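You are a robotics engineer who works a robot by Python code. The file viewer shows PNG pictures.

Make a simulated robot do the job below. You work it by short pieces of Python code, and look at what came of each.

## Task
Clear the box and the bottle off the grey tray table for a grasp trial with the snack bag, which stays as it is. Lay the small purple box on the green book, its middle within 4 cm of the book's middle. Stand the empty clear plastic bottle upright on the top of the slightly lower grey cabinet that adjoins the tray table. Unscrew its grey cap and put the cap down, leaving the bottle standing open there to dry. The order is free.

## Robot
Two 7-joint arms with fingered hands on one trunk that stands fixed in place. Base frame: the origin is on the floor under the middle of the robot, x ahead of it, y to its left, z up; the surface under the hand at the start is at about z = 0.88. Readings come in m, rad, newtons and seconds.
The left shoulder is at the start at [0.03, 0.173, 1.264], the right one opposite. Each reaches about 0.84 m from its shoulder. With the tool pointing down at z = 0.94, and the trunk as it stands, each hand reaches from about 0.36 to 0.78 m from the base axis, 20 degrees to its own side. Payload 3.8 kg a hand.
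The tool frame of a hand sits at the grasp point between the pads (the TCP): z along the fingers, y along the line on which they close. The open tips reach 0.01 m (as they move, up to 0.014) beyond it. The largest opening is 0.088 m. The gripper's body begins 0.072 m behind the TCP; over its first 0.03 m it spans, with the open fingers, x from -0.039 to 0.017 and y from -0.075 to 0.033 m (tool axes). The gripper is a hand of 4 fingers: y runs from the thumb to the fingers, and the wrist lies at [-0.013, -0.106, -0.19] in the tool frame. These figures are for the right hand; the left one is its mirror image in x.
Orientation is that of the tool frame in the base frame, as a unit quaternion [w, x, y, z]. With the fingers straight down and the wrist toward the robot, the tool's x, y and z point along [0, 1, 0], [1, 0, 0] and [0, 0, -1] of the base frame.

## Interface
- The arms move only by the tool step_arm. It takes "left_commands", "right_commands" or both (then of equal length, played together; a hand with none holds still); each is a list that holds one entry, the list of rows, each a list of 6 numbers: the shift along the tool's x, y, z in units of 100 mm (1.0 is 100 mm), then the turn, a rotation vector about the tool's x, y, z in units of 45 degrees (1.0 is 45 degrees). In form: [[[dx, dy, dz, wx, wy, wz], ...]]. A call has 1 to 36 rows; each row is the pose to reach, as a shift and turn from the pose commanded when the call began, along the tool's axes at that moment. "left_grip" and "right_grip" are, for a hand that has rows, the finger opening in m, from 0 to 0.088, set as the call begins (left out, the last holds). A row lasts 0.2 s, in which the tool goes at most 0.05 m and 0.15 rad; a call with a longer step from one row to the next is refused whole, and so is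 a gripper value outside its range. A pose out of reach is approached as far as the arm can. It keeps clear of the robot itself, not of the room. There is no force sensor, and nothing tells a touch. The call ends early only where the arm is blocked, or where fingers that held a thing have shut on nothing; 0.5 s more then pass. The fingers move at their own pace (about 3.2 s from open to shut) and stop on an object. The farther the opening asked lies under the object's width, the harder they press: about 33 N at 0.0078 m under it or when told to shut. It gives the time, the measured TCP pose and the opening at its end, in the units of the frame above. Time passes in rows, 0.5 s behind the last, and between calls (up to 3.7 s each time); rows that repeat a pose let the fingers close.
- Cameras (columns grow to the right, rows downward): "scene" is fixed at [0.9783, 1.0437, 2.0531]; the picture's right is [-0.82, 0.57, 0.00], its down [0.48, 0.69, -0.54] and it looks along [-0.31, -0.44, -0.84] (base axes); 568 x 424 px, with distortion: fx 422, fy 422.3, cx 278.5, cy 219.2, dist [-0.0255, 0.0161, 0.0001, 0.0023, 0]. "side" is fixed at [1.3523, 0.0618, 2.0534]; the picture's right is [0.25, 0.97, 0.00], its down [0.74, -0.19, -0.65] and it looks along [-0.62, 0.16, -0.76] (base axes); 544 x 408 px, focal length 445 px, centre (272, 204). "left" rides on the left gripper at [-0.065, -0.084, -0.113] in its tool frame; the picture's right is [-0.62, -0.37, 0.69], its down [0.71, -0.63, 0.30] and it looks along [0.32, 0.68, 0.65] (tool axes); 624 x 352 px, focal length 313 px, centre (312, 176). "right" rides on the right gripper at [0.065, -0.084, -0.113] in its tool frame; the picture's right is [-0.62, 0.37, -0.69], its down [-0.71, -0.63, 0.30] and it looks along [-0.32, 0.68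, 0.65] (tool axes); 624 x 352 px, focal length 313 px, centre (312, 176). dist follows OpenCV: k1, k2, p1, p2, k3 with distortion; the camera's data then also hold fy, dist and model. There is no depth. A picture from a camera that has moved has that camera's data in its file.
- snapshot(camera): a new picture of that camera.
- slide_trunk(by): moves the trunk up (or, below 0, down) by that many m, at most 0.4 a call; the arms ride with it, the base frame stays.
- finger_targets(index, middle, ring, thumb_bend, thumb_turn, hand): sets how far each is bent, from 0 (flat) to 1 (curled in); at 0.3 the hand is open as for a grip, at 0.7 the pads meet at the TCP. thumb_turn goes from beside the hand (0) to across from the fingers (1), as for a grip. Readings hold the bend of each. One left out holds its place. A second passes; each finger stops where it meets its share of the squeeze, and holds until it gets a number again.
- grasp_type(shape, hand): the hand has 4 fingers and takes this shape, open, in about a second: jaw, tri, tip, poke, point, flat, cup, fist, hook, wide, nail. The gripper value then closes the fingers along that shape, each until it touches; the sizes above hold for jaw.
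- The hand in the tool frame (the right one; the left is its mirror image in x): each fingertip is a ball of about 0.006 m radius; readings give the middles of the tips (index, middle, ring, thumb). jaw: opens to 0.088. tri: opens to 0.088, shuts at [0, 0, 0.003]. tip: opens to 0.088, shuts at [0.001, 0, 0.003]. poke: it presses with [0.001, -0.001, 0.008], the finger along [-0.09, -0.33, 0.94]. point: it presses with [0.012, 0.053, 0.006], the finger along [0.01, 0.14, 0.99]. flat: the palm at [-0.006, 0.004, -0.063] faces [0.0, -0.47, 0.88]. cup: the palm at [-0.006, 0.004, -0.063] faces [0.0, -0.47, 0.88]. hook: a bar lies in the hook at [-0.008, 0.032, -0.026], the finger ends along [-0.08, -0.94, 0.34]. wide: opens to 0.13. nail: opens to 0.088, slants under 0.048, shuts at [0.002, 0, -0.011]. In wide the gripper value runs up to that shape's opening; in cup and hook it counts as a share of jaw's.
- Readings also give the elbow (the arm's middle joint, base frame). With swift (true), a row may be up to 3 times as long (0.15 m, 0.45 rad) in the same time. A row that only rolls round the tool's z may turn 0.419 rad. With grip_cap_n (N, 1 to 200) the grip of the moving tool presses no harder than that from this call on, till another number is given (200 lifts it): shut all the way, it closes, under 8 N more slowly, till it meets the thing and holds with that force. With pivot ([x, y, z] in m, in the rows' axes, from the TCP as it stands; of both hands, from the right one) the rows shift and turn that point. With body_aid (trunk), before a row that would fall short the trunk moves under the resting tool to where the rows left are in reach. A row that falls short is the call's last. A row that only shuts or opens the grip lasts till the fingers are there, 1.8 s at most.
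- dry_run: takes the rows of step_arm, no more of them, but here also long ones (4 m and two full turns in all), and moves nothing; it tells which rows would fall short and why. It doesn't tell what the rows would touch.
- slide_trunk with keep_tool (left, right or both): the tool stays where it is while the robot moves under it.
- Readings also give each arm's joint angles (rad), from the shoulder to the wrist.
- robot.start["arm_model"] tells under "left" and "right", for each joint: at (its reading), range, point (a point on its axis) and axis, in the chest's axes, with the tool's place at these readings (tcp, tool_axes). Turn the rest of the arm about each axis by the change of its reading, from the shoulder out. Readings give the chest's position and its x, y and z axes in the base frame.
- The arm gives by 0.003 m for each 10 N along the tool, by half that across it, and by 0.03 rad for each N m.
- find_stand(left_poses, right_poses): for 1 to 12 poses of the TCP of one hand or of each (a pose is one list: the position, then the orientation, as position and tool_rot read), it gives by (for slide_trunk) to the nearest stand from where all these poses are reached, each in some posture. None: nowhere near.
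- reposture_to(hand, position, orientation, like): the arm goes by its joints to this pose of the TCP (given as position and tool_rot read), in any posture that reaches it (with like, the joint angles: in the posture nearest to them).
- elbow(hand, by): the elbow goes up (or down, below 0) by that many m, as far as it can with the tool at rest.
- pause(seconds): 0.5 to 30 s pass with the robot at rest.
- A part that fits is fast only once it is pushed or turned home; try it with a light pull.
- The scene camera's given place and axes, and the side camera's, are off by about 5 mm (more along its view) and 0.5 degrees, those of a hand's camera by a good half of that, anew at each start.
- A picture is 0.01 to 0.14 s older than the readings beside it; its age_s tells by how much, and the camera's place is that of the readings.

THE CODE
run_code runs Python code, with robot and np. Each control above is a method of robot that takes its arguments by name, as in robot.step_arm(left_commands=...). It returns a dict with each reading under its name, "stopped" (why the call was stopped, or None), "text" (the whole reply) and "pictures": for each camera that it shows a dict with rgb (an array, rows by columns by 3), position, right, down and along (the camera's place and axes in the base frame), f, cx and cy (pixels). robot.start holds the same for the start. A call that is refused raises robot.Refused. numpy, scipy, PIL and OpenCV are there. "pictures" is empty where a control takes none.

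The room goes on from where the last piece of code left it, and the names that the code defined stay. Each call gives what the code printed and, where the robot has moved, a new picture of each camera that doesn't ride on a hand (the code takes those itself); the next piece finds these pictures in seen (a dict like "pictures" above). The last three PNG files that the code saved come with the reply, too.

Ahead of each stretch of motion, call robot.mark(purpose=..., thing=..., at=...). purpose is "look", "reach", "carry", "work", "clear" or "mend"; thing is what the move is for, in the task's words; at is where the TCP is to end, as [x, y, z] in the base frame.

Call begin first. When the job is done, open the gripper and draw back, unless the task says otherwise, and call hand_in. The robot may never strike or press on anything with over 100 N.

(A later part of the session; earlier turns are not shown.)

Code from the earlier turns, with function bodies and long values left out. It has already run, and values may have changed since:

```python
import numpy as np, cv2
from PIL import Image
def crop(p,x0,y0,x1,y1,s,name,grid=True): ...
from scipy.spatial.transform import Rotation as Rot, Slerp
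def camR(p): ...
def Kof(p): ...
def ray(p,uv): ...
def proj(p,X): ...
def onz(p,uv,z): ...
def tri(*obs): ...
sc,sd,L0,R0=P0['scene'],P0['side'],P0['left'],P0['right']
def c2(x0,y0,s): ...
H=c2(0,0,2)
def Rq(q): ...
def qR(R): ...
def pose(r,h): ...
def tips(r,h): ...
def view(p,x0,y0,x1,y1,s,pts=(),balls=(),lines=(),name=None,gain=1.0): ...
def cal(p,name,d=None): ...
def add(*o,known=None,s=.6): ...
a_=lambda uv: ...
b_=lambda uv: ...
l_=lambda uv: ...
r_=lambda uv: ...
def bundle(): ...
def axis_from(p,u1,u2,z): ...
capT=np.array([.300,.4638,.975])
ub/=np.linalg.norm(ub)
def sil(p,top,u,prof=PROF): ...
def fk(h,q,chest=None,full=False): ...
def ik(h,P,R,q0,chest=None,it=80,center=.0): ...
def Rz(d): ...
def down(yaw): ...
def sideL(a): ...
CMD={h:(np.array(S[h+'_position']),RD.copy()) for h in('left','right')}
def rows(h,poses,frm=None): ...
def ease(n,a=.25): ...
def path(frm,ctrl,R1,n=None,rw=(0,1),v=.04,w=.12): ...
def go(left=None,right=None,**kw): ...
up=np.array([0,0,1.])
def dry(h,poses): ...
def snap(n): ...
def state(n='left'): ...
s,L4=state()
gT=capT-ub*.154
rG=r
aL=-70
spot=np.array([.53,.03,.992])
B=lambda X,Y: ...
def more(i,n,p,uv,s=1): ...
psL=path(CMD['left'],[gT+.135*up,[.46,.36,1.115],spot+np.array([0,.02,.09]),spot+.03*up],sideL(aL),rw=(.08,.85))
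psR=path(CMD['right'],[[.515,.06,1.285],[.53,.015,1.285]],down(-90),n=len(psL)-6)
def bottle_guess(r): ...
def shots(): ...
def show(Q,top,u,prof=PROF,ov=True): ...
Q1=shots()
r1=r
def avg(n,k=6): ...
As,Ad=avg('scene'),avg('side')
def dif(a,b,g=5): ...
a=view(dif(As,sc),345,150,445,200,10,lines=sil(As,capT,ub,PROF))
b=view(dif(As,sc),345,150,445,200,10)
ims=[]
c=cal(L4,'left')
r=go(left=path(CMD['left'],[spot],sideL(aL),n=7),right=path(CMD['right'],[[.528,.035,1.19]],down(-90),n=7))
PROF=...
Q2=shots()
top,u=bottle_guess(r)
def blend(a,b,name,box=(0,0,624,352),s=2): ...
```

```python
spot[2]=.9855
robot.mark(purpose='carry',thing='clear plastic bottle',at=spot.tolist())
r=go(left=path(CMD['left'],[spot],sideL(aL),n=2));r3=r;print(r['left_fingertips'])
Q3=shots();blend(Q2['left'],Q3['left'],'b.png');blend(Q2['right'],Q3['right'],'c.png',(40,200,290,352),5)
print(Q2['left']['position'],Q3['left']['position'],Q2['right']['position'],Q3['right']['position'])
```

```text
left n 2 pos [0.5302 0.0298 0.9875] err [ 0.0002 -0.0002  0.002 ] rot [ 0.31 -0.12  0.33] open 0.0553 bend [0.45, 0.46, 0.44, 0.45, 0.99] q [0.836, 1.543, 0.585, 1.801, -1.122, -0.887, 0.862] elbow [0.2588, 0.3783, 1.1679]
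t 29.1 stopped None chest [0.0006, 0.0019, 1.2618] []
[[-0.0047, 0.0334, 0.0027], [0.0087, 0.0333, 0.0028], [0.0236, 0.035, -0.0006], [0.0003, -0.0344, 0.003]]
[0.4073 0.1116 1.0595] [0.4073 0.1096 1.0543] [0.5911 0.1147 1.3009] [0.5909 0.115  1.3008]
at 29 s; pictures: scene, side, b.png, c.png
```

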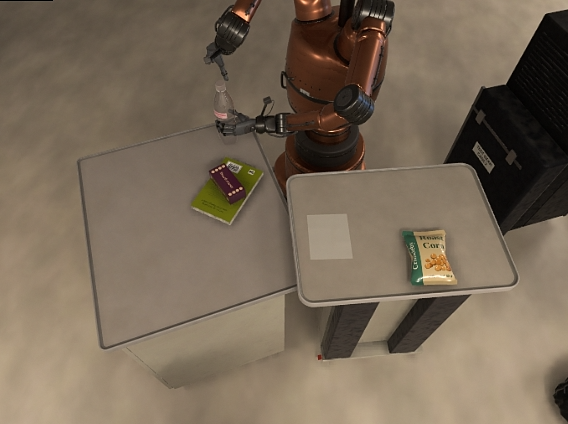

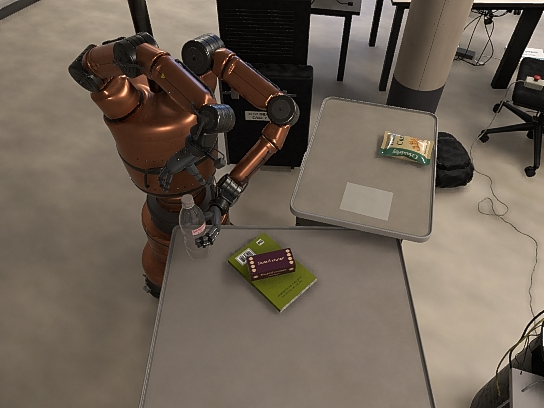

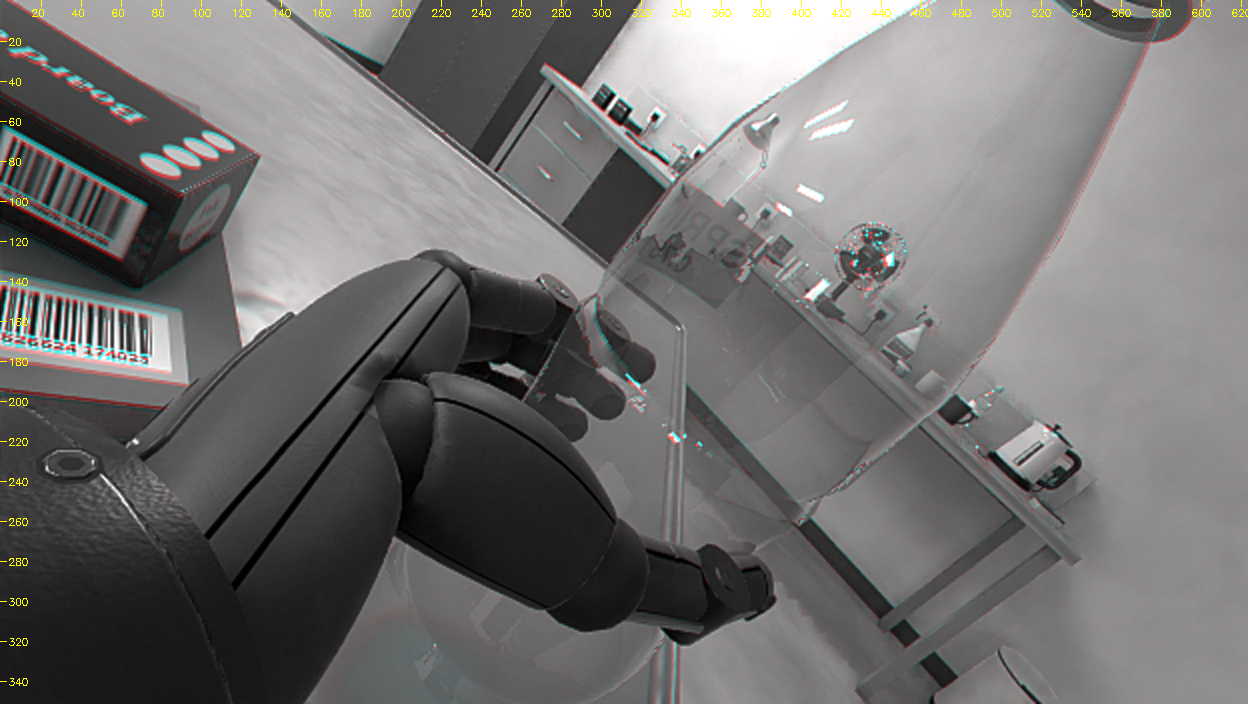

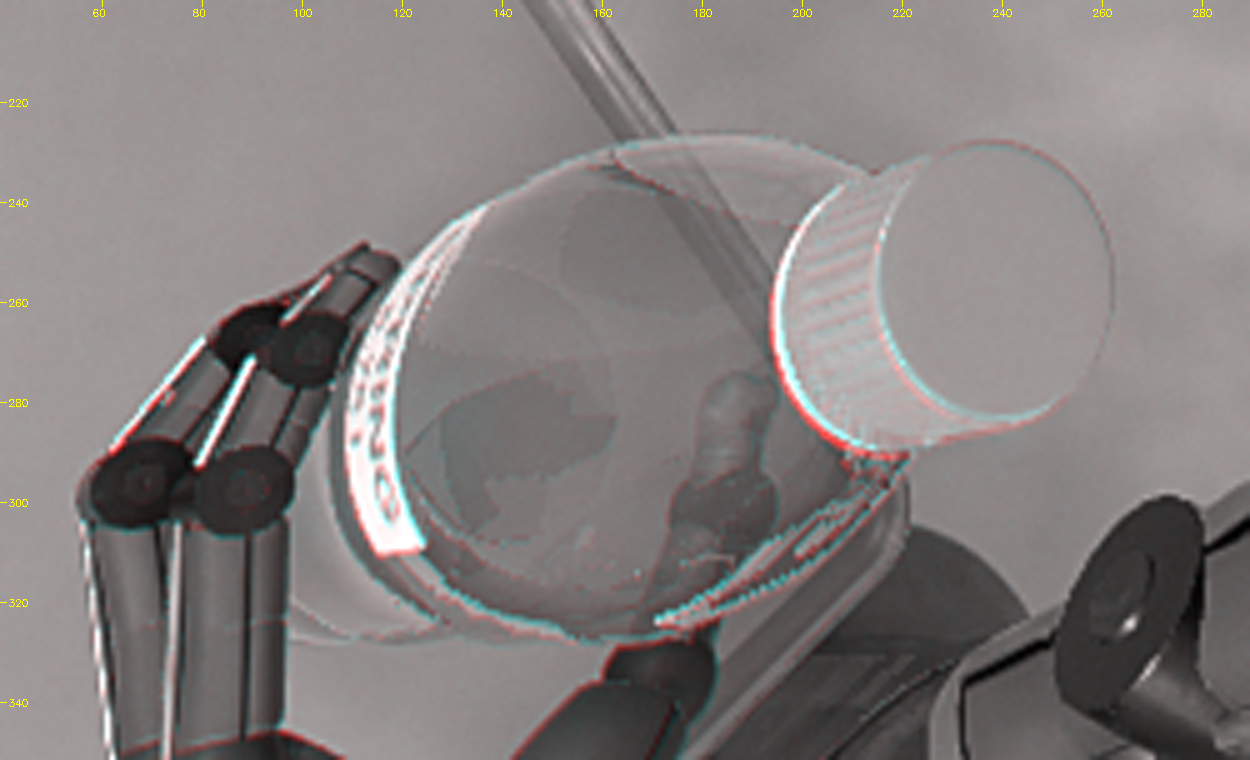

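```python
robot.mark(purpose='reach',thing='grey cap',at=[.528,.035,1.137])
r=robot.grasp_type(shape='tri',hand='right');print(r['text'])
Q4=shots();As,Ad=avg('scene'),avg('side')
def circ(c,rad,n=40): th=np.linspace(0,2*np.pi,n);return np.array(c)+rad*np.c_[np.cos(th),np.sin(th),0*th]
ct,e=tri((As,(219.3,82.2)),(Ad,(186.6,197.8)),(Q3['right'],(238.7,255)));print(ct,e)
for z in(1.14,1.142,1.144):print(onz(Q3['right'],(238.7,255),z),onz(Q4['right'],(238.7,255),z))
ls=[circ(ct,.0155),circ(ct-.017*up,.0155),circ(ct-.023*up,.017)]
Image.fromarray(np.hstack([view(As,205,68,235,98,18,lines=ls,gain=1.4),view(Ad,172,185,202,215,18,lines=ls,gain=1.4)])).save('a.png')
view(Q4['right'],150,120,450,352,4,lines=ls,balls=[(t,.006) for t in tips(r,'right')],name='b.png');
```

```text
time: 30.0
left_position: [0.5302, 0.0297, 0.9875]
left_tool_rot: [0.58, 0.406, 0.581, -0.402]
left_opening: 0.0553
left_shape: jaw
left_bend: [0.45, 0.46, 0.44, 0.45, 0.99]
left_fingertips: [[-0.0047, 0.0334, 0.0027], [0.0087, 0.0333, 0.0028], [0.0236, 0.035, -0.0006], [0.0003, -0.0344, 0.003]]
left_joint angles: [0.836, 1.543, 0.585, 1.801, -1.122, -0.887, 0.862]
left_elbow: [0.2588, 0.3783, 1.1679]
right_position: [0.5282, 0.0366, 1.1932]
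right_tool_rot: [0.001, 1.0, 0.001, 0.0]
right_opening: 0.0863
right_shape: tri
right_bend: [0.31, 0.3, 0.91, 0.3, 0.97]
right_fingertips: [[0.0066, 0.0481, 0.0015], [-0.0069, 0.0498, 0.003], [-0.0209, -0.0057, -0.041], [0.0002, -0.0496, 0.0009]]
right_joint angles: [-0.757, 1.164, -0.37, 0.888, -0.494, 1.672, 2.168]
right_elbow: [0.265, -0.0175, 1.4253]
trunk travel left (down, up): [-0.271, 0.319]
chest position: [0.0006, 0.0019, 1.2617]
chest axes: [[1.0, 0.0, -0.0001], [0.0, 1.0, -0.0002], [0.0001, 0.0002, 1.0]]
[0.5274 0.0357 1.1419] [array([-0. ,  0.1]), array([-0.3, -0.3]), array([-1.3,  0.1])]
[0.526  0.0342 1.14  ] [0.5261 0.0342 1.14  ]
[0.5268 0.0352 1.142 ] [0.5269 0.0352 1.142 ]
[0.5276 0.0362 1.144 ] [0.5277 0.0362 1.144 ]
at 30 s; pictures: scene, side, a.png, b.png
```

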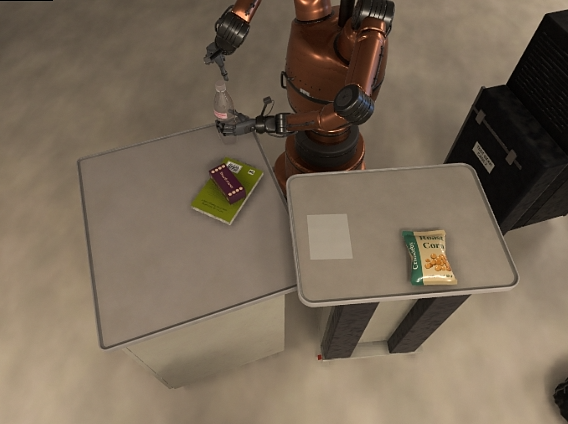

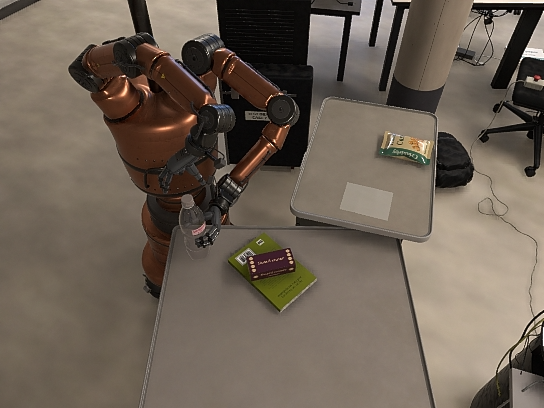

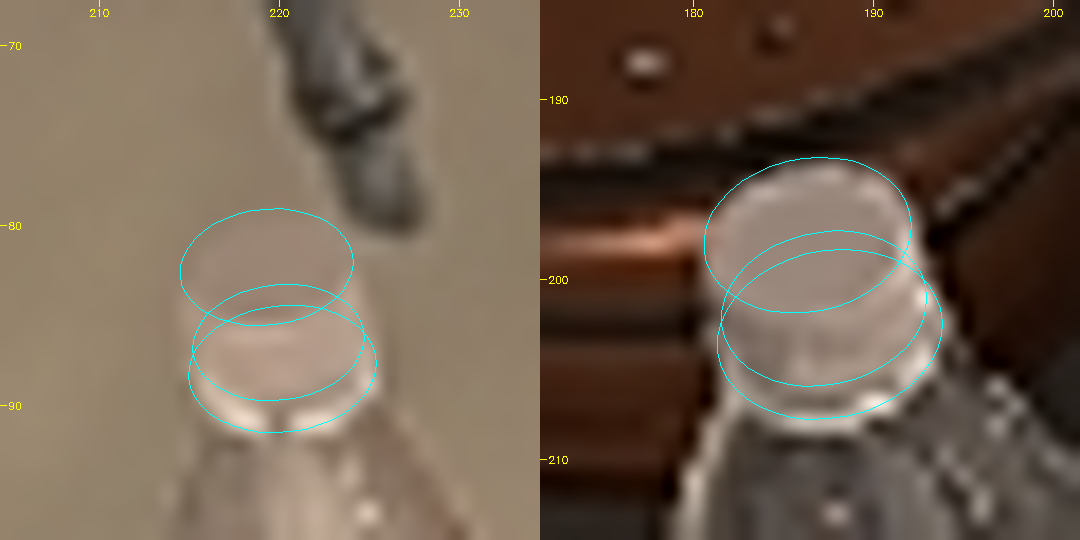

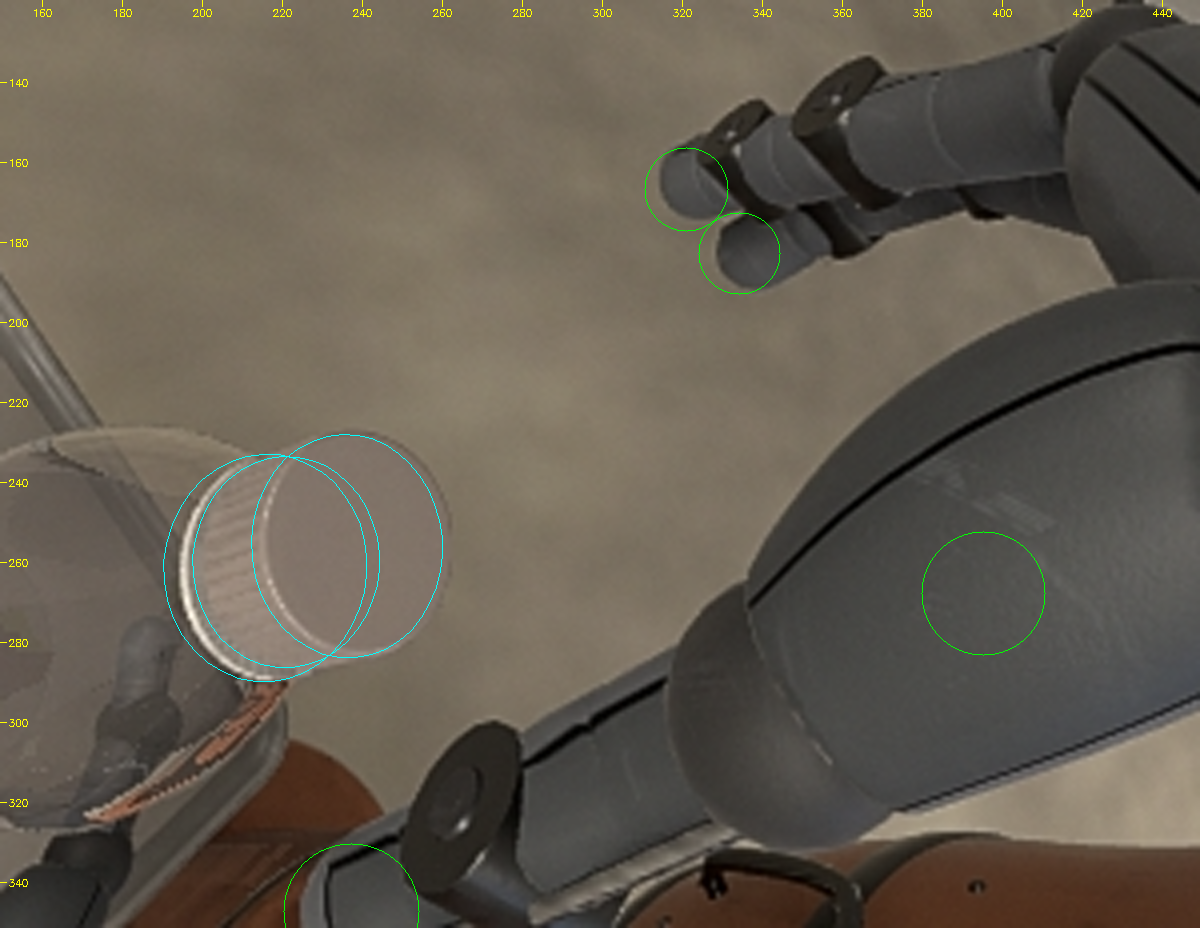

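```python
cg=np.array([.527,.0343,1.1345])
r=go(right=path(CMD['right'],[cg],down(-90),n=6),right_grip=.048);print(r['right_fingertips'])
def capshot(r,ct=ct,ov=True):
    Q={n:cal(snap(n),n) for n in('left','right')};Q['scene']=avg('scene',4);Q['side']=avg('side',4)
    ls=[circ(ct,.0155),circ(ct-.017*up,.0155)] if ov else []
    Image.fromarray(np.hstack([view(Q['scene'],195,55,250,150,9,lines=ls,gain=1.4),view(Q['side'],162,170,217,265,9,lines=ls,gain=1.4)])).save('a.png')
    view(Q['right'],80,130,420,352,4,lines=ls,name='b.png');return Q
Q5=capshot(r)
dry('right',[(cg,down(y)) for y in np.linspace(-90,135,10)[1:]])
```

```text
right n 6 pos [0.5277 0.0349 1.1351] err [0.0007 0.0006 0.0006] rot [-0.11 -0.    0.11] open 0.0475 bend [0.48, 0.48, 0.95, 0.49, 1.0] q [-0.744, 1.213, -0.37, 0.988, -0.483, 1.539, 2.238] elbow [0.2683, -0.0115, 1.4093]
t 31.7 stopped None chest [0.0007, 0.0019, 1.2617] []
[[0.007, 0.0302, 0.003], [-0.0068, 0.0307, 0.0024], [-0.0208, -0.0061, -0.0475], [-0.0001, -0.0313, 0.0021]]
right hand would fall short: row 8, 9 (row 8: joint 6 at its end (1 is at the shoulder); short by 0.002 m and 2.234 rad; another posture of the arm reaches the last pose; with body_aid the robot looks for a place from which the rows are in reach)
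at 32 s; pictures: scene, side, a.png, b.png
```

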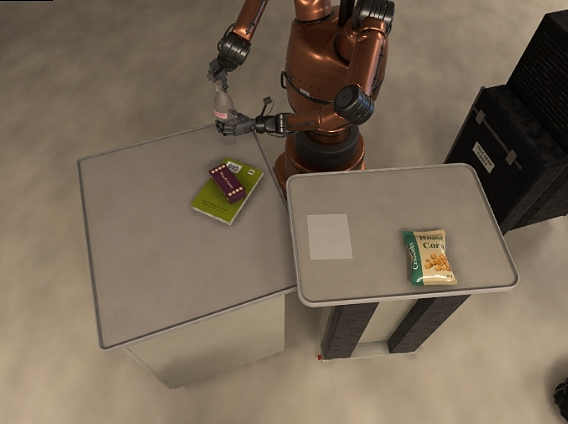

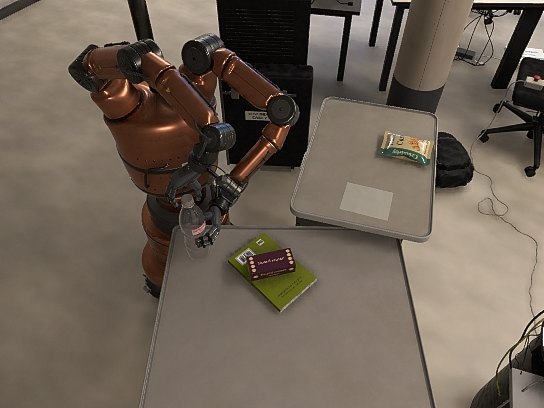

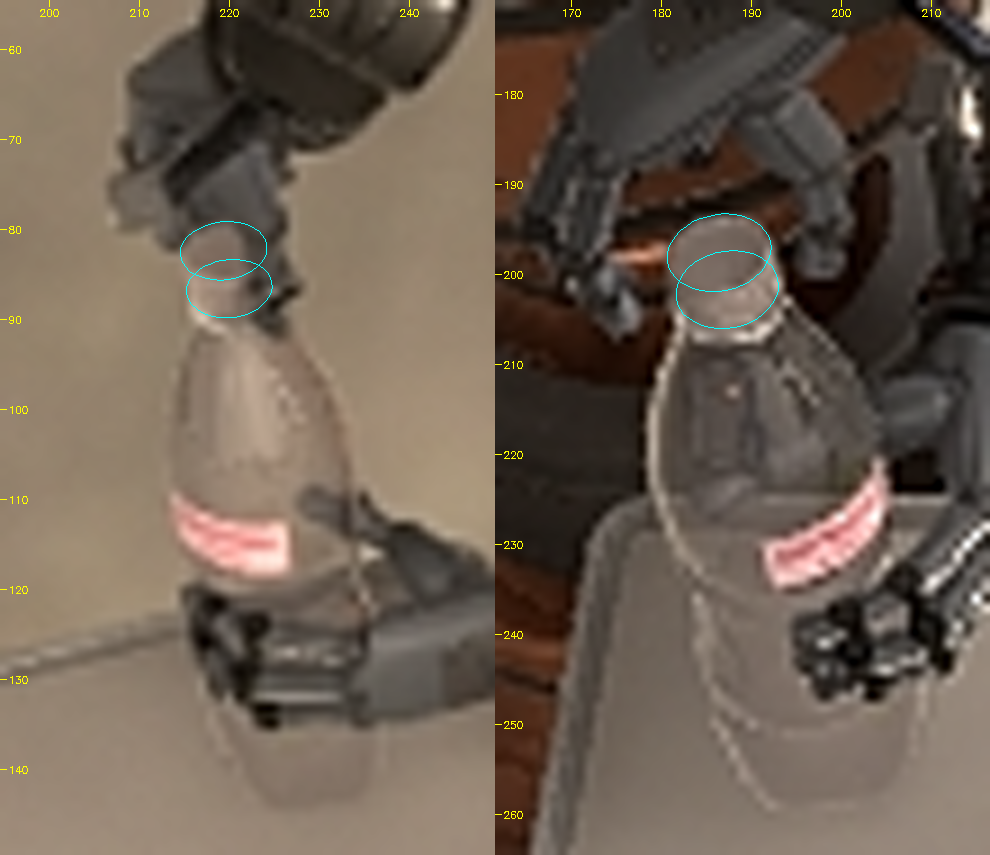

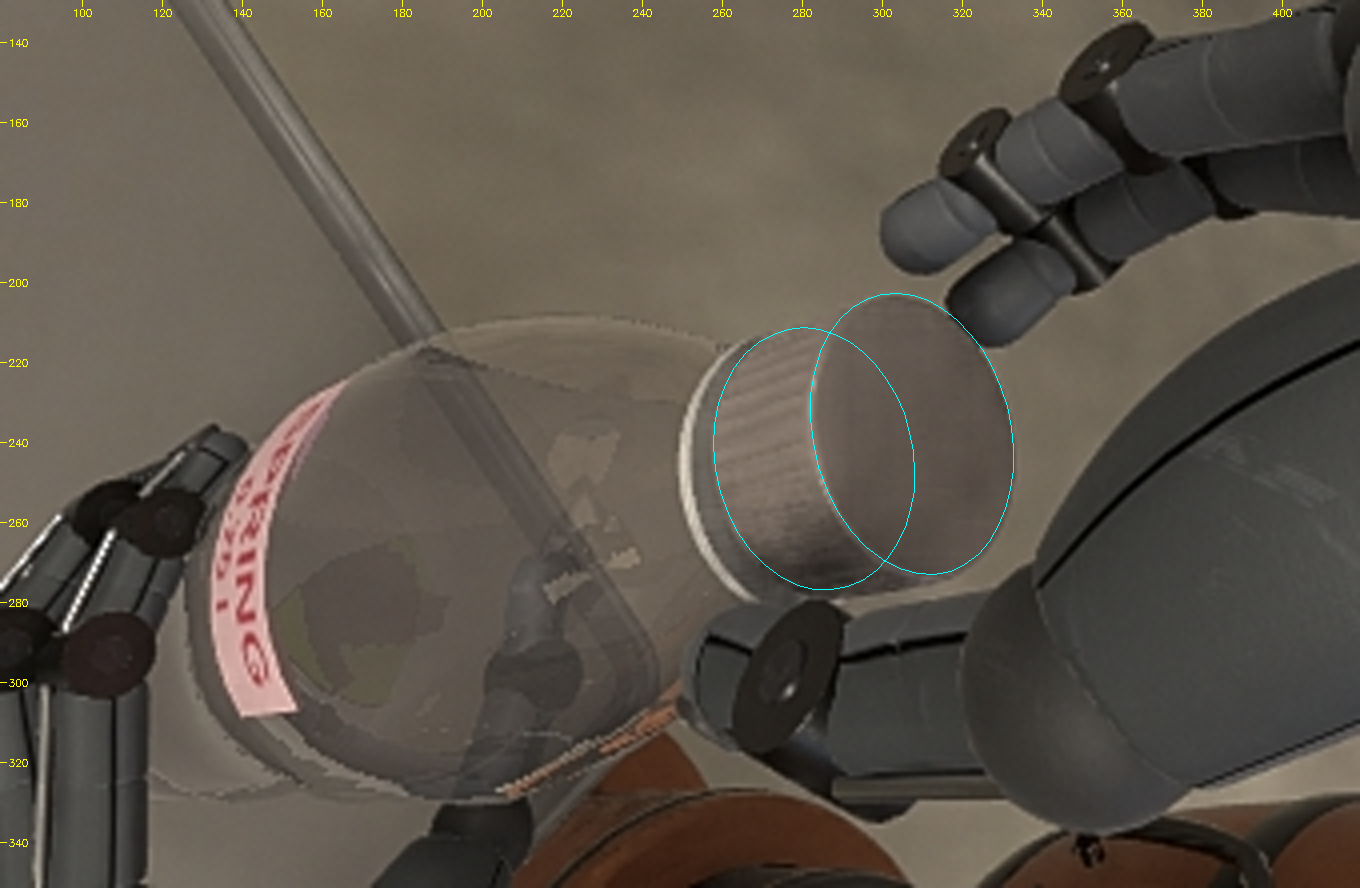

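```python
def rows(h,poses,frm=None):
    p0,R0_=CMD[h] if frm is None else frm;out=[];prev=np.zeros(3)
    for p,R in poses:
        v=Rot.from_matrix(R0_.T@R).as_rotvec();n=np.linalg.norm(v)
        if n>1e-6:
            v2=v*(n-2*np.pi)/n
            if np.linalg.norm(v2-prev)<np.linalg.norm(v-prev): v=v2
        prev=v;out.append([float(x) for x in np.r_[R0_.T@(p-p0)*10,v/(np.pi/4)]])
    return [out]
dry('right',[(cg,down(y)) for y in np.linspace(-90,135,10)[1:]])
def turn(y0,y1,n,dp=np.zeros(3),a=.2):
    p=CMD['right'][0];return [(p+np.array(dp)*s,down(y0+(y1-y0)*s)) for s in ease(n,a)]
robot.mark(purpose='work',thing='grey cap',at=cg.tolist())
r=go(right=[CMD['right']],right_grip=.016,grip_cap_n=28);print(r['right_fingertips'],r['left_opening'])
Q6=capshot(r)
r=go(right=turn(-90,-45,6,.0003*up));print(r['right_fingertips'],r['left_opening'],r['left_position'])
Q7=capshot(r);blend(Q5['left'],Q7['left'],'c.png')
Image.fromarray(np.vstack([view(q['right'],80,170,420,352,3) for q in(Q6,Q7)])).save('b.png')
```

```text
every row is in reach
right n 1 pos [0.5279 0.0352 1.1353] err [0.0009 0.0009 0.0008] rot [-0.11 -0.    0.11] open 0.0217 bend [0.59, 0.61, 0.99, 0.58, 1.0] q [-0.744, 1.215, -0.37, 0.984, -0.483, 1.541, 2.238] elbow [0.2694, -0.011, 1.4099]
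t 33.0 stopped None chest [0.0007, 0.0018, 1.2617] []
[[0.0087, 0.0168, 0.0027], [-0.0086, 0.0172, 0.0022], [-0.0201, -0.0059, -0.0512], [0.0008, -0.0185, 0.0018]] 0.0551
right n 6 pos [0.5265 0.0333 1.1356] err [-0.0005 -0.001   0.0008] rot [ 0.    0.   -0.59] open 0.0215 bend [0.58, 0.63, 1.0, 0.59, 0.95] q [-0.799, 0.948, -0.312, 1.511, -0.853, 0.969, 1.911] elbow [0.2345, -0.0452, 1.4822]
t 34.7 stopped None chest [0.0002, 0.0002, 1.2637] []
[[0.007, 0.019, 0.0031], [-0.0087, 0.0148, 0.0023], [-0.0216, -0.0037, -0.0547], [0.0105, -0.0174, 0.0022]] 0.0548 [0.5316, 0.0306, 0.9883]
at 35 s; pictures: scene, side, a.png, c.png, b.png
```

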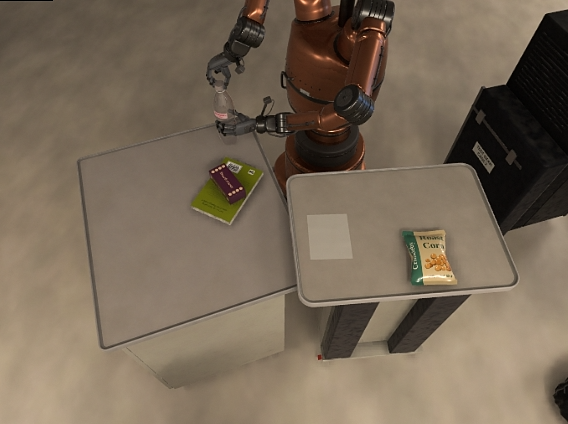

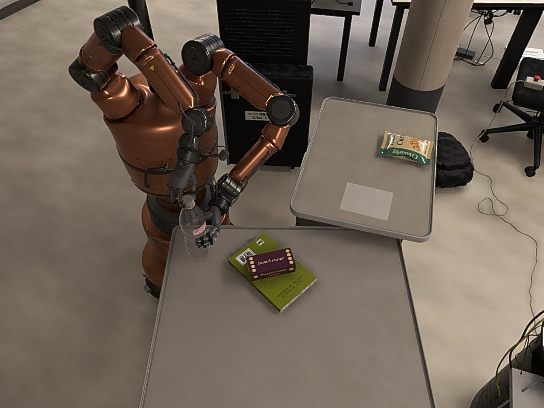

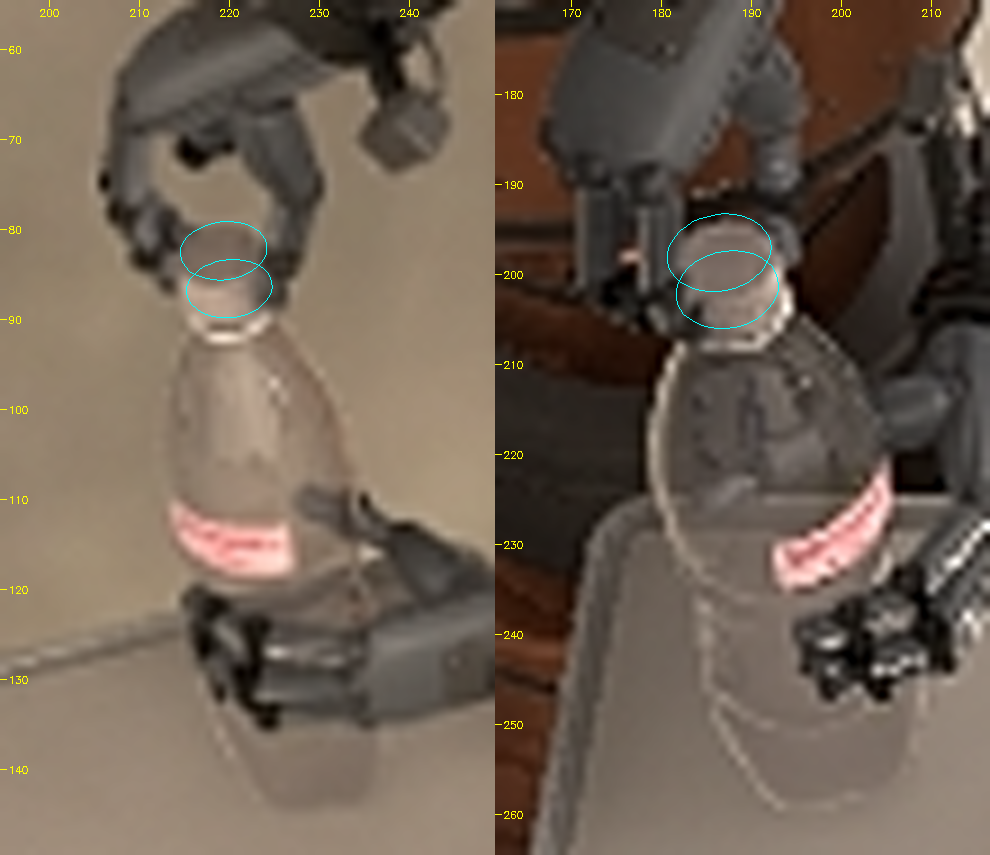

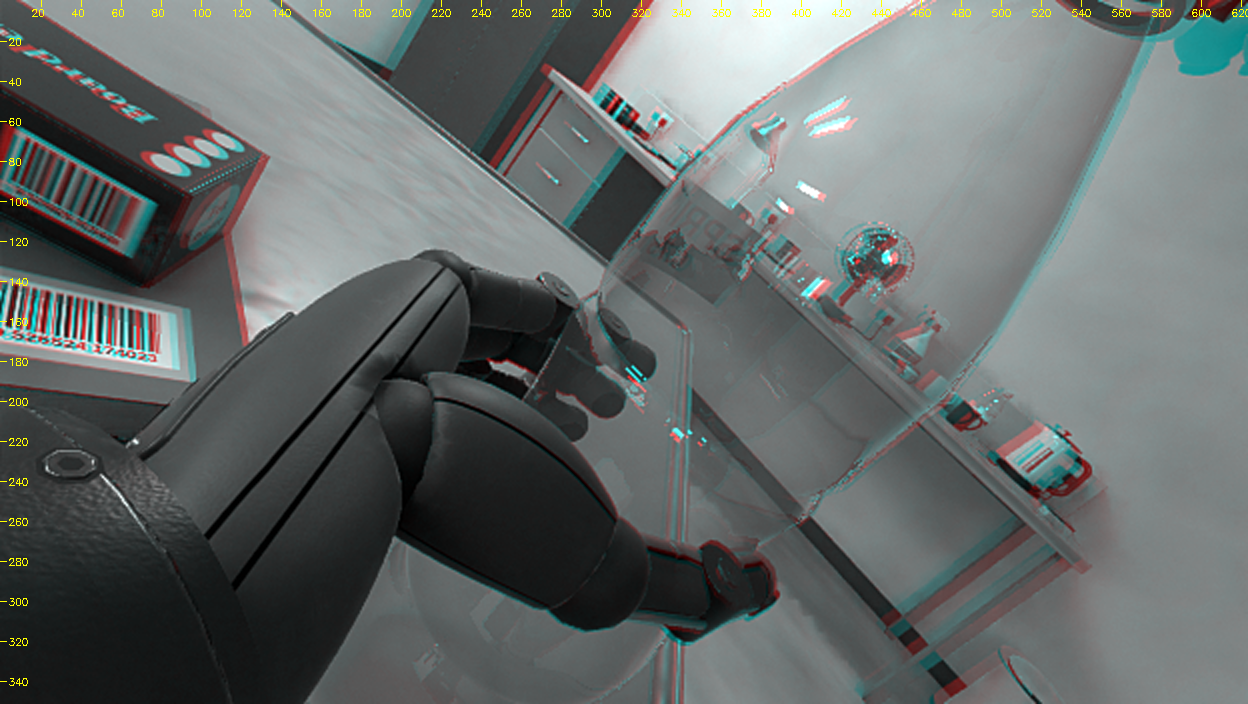

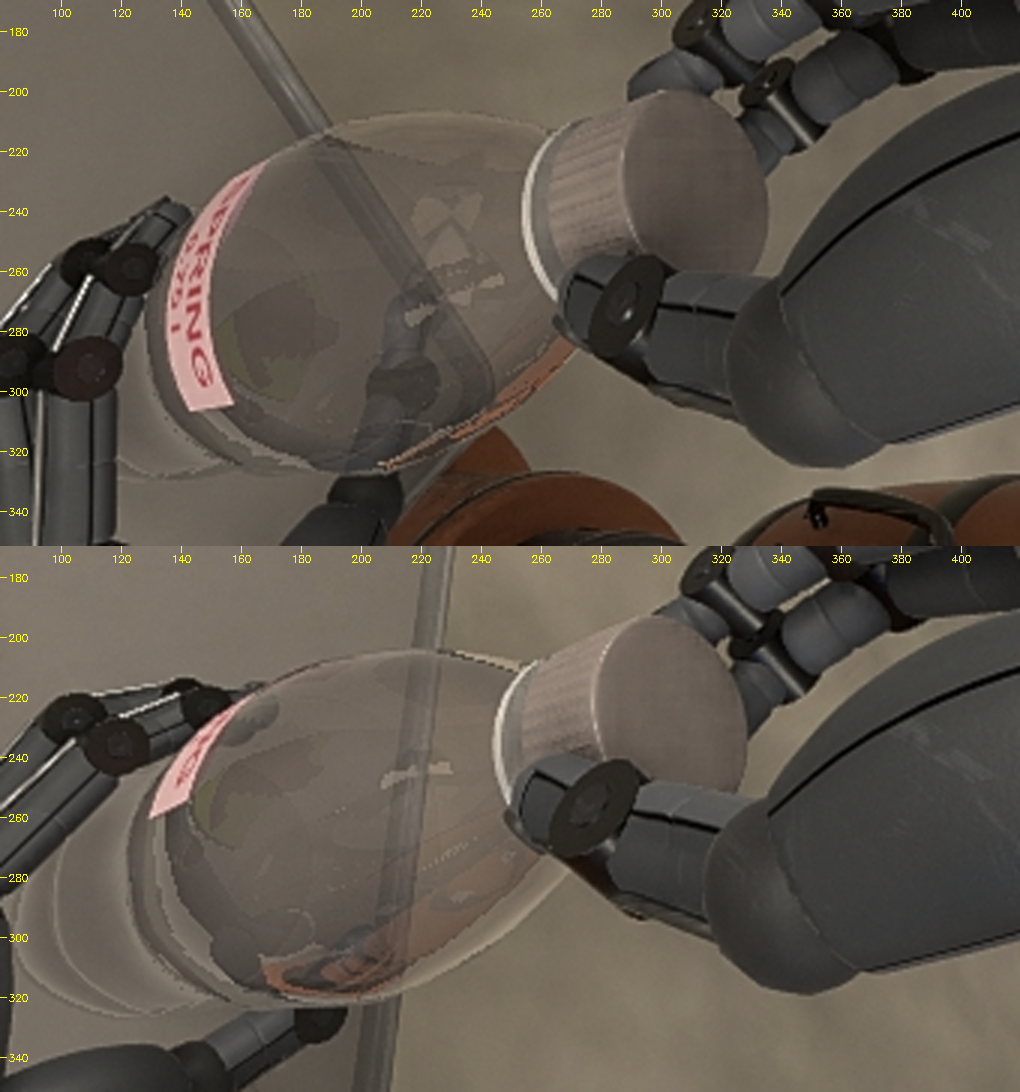

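```python
def captex(c,uvc,z=1.142):
    cc=onz(c,uvc,z);g=np.linspace(-.018,.018,300);xx,yy=np.meshgrid(g,-g)
    uv=proj(c,cc+np.c_[xx.ravel(),yy.ravel(),0*xx.ravel()]).reshape(300,300,2).astype(np.float32)
    G=c['rgb'].astype(np.float32).mean(2)
    t=cv2.remap(G,uv[...,0],uv[...,1],cv2.INTER_CUBIC);t=np.clip(128+25*(t-cv2.GaussianBlur(t,(0,0),20)),0,255)
    th,zz=np.meshgrid(np.radians(np.linspace(-30,195,900)),np.linspace(.003,-.027,300))
    uv=proj(c,cc+np.c_[.0157*np.cos(th.ravel()),.0157*np.sin(th.ravel()),zz.ravel()]).reshape(300,900,2).astype(np.float32)
    s=cv2.remap(G,uv[...,0],uv[...,1],cv2.INTER_CUBIC);s=np.clip(128+8*(s-cv2.GaussianBlur(s,(0,0),25)),0,255)
    print(cc);return np.hstack([t,s]).astype(np.uint8)
A7=avg('right',10)
Image.fromarray(np.vstack([captex(Q5['right'],(307.5,236.5)),captex(Q6['right'],(311,233.5)),captex(A7,(303,227))])).save('a.png')
print(r['text'])
```

```text
[0.5283 0.0364 1.142 ]
[0.5272 0.0339 1.142 ]
[0.5319 0.0367 1.142 ]
time: 34.7
left_position: [0.5316, 0.0306, 0.9883]
left_tool_rot: [0.582, 0.402, 0.584, -0.398]
left_opening: 0.0548
left_shape: jaw
left_bend: [0.44, 0.45, 0.44, 0.45, 0.98]
left_fingertips: [[-0.006, 0.0341, 0.0032], [0.009, 0.034, 0.0027], [0.0236, 0.035, -0.0006], [-0.0024, -0.0359, 0.003]]
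left_joint angles: [0.838, 1.546, 0.586, 1.808, -1.105, -0.895, 0.843]
left_elbow: [0.2616, 0.3789, 1.1651]
right_position: [0.5265, 0.0333, 1.1356]
right_tool_rot: [0.0, 0.926, 0.378, 0.0]
right_opening: 0.0215
right_shape: tri
right_bend: [0.58, 0.63, 1.0, 0.59, 0.95]
right_fingertips: [[0.007, 0.019, 0.0031], [-0.0087, 0.0148, 0.0023], [-0.0216, -0.0037, -0.0547], [0.0105, -0.0174, 0.0022]]
right_joint angles: [-0.799, 0.948, -0.312, 1.511, -0.853, 0.969, 1.911]
right_elbow: [0.2345, -0.0452, 1.4822]
right joints allow a turn about the tool's z of: [1.222, -3.316]
trunk travel left (down, up): [-0.271, 0.319]
chest position: [0.0002, 0.0002, 1.2637]
chest axes: [[1.0, 0.0, -0.0001], [0.0, 1.0, -0.0001], [0.0001, 0.0001, 1.0]]
at 35 s; pictures: a.png
```

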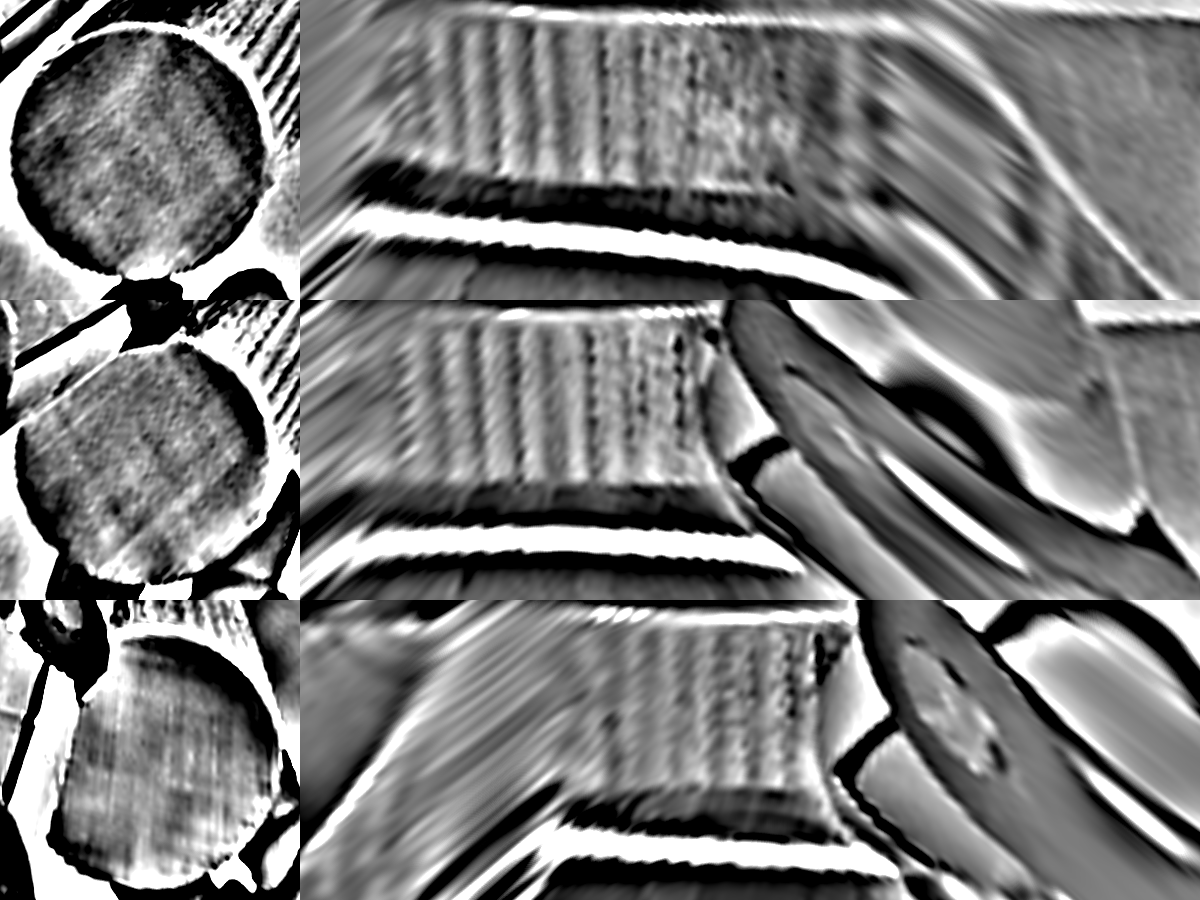

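```python
ax=np.array([.5275,.035,1.135])
def tcp_for(y,off,z): return np.r_[ax[:2],z]-down(y)@np.r_[off,0]
def turn(y0,y1,n,off1,z1,a=.2):
    p=CMD['right'][0];off0=(down(y0).T@(ax-p))[:2];off1=np.array(off1,float)
    return [(tcp_for(y0+(y1-y0)*s,off0+(off1-off0)*min(1,s*abs(y1-y0)/30),p[2]+(z1-p[2])*s),down(y0+(y1-y0)*s)) for s in ease(n,a)]
def rep(r): print(r['right_fingertips'],'L',r['left_opening'],r['left_position'],r['left_tool_rot'],r['left_fingertips'],[l for l in r['text'].split('\n') if 'allow' in l])
r=go(right=turn(-45,-10,5,[.003,0],1.135),right_grip=.013,grip_cap_n=40);rep(r)
Q8=capshot(r);blend(Q5['left'],Q8['left'],'c.png')
```

```text
right n 5 pos [0.5275 0.0312 1.1355] err [ 0.0005 -0.0008  0.0005] rot [0.01 0.16 0.02] open 0.021 bend [0.59, 0.6, 1.0, 0.6, 1.0] q [-0.731, 0.784, -0.295, 1.766, -1.141, 0.524, 1.606] elbow [0.2249, -0.0926, 1.5099]
t 36.2 stopped None chest [0.0, 0.0003, 1.2638] []
[[0.0071, 0.0179, 0.003], [-0.0071, 0.0177, 0.0032], [-0.0216, -0.0037, -0.0547], [-0.0022, -0.0196, 0.0016]] L 0.0549 [0.5302, 0.0306, 0.9883] [0.58, 0.406, 0.578, -0.406] [[-0.006, 0.0341, 0.0032], [0.009, 0.034, 0.0027], [0.0236, 0.035, -0.0006], [0.0002, -0.0355, 0.0025]] ["right joints allow a turn about the tool's z of: [1.92, -2.793]"]
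at 36 s; pictures: scene, side, a.png, b.png, c.png
```

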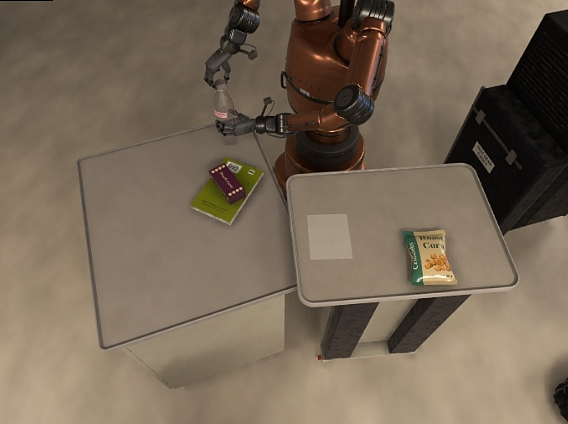

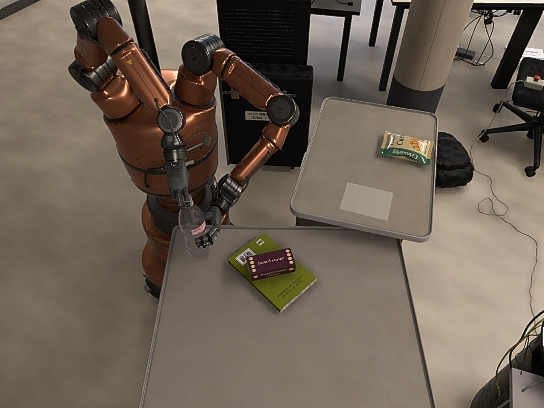

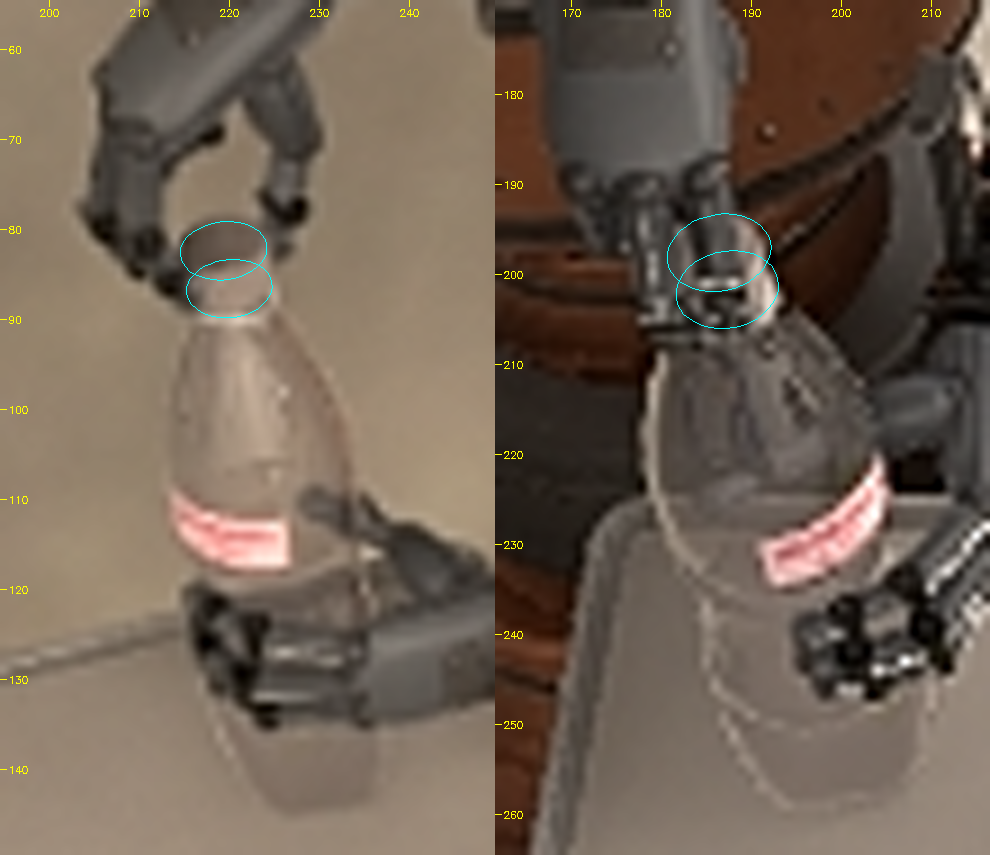

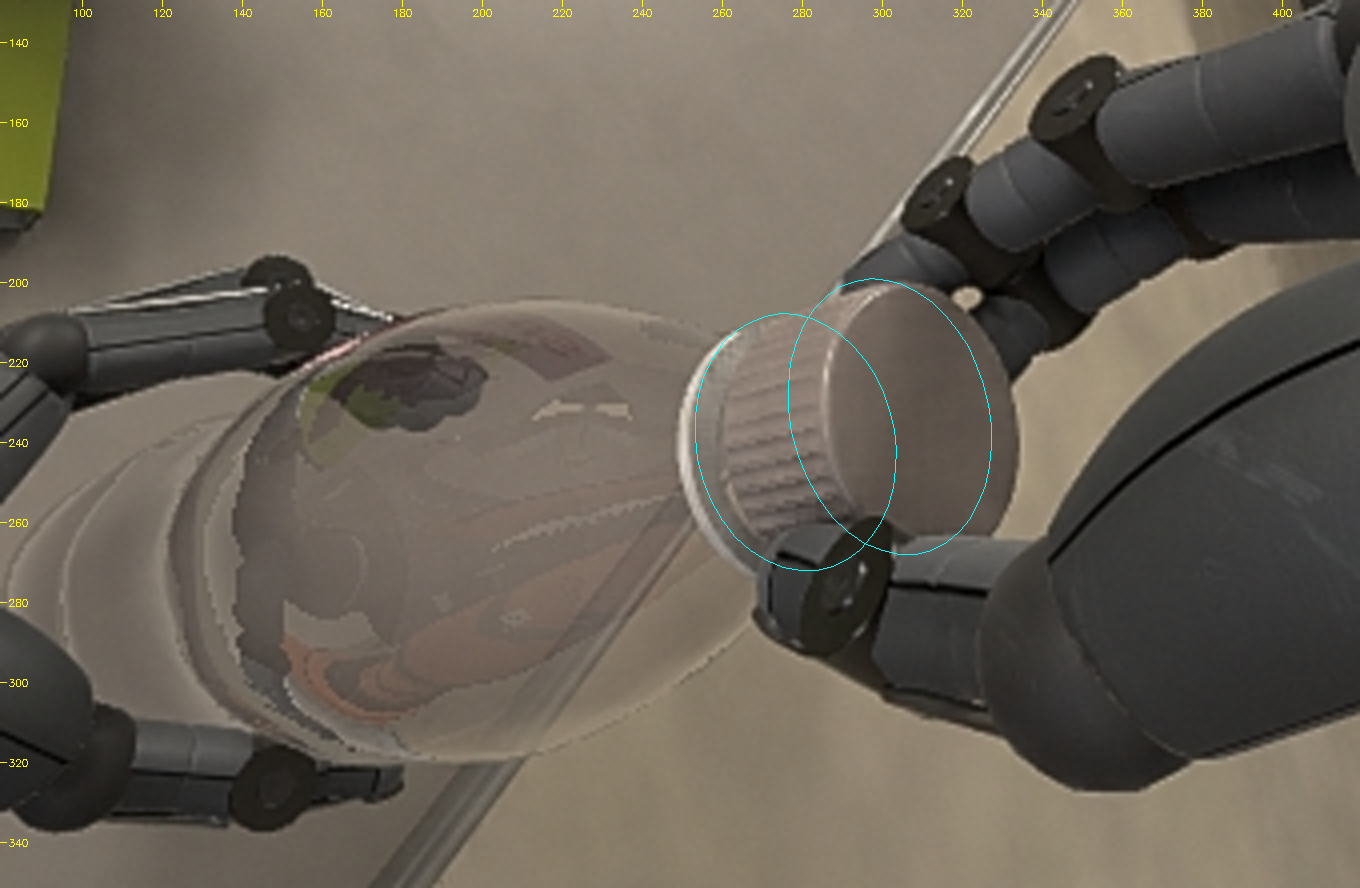

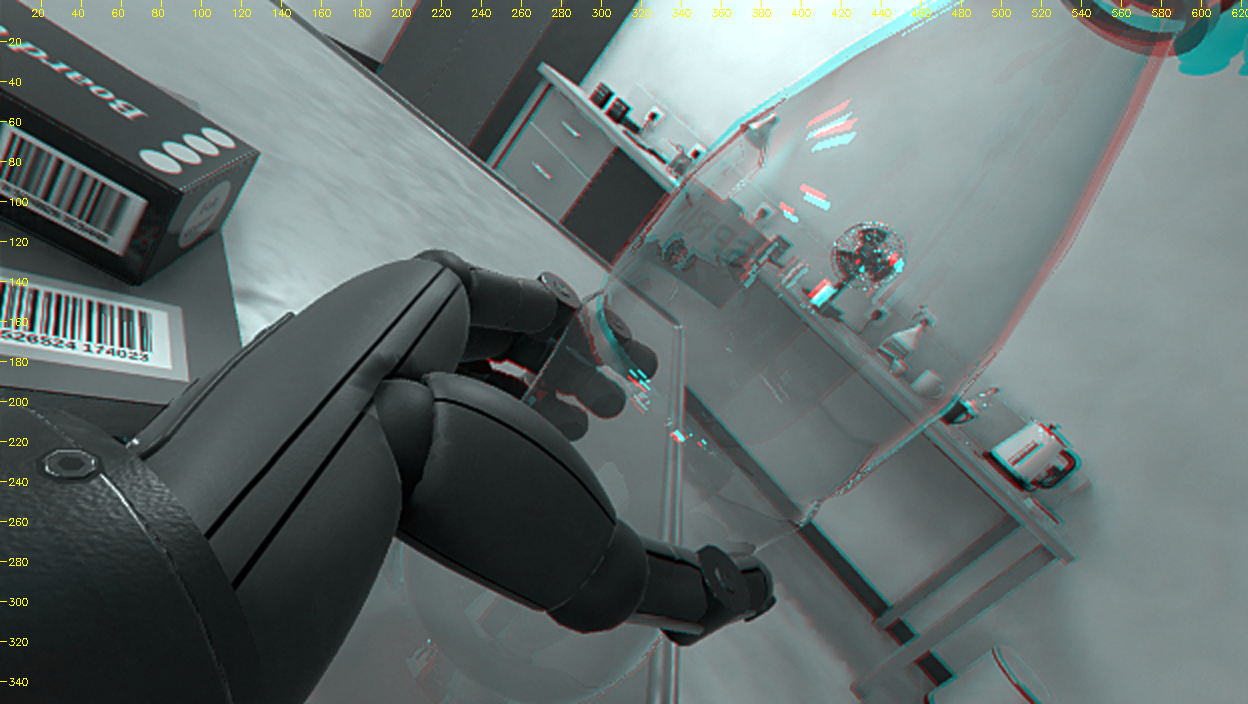

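```python
r=go(right=turn(-10,130,15,[-.0005,0],1.137),grip_cap_n=20);rep(r)
Q9=capshot(r);blend(Q5['left'],Q9['left'],'c.png')
Image.fromarray(np.hstack([view(q['right'],235,185,345,295,4) for q in(Q6,Q8,Q9)])).save('b.png')
```

```text
right n 15 pos [0.526  0.0349 1.1362] err [-0.0011  0.0002 -0.0008] rot [ 0.04 -0.11 -0.12] open 0.0232 bend [0.59, 0.6, 1.0, 0.58, 1.0] q [0.113, 1.342, 1.084, 0.869, -0.705, 1.592, -1.583] elbow [0.3482, -0.1965, 1.3155]
t 39.7 stopped None chest [0.0004, 0.0005, 1.2636] []
[[0.0068, 0.0187, 0.0043], [-0.008, 0.0169, 0.0031], [-0.0216, -0.0037, -0.0547], [0.0001, -0.0195, 0.0018]] L 0.0571 [0.5298, 0.0294, 0.9887] [0.58, 0.406, 0.578, -0.405] [[-0.0052, 0.0341, 0.004], [0.009, 0.034, 0.0027], [0.0236, 0.035, -0.0006], [-0.0005, -0.0347, 0.0028]] ["right joints allow a turn about the tool's z of: [4.363, -0.349]"]
at 40 s; pictures: scene, side, a.png, c.png, b.png
```

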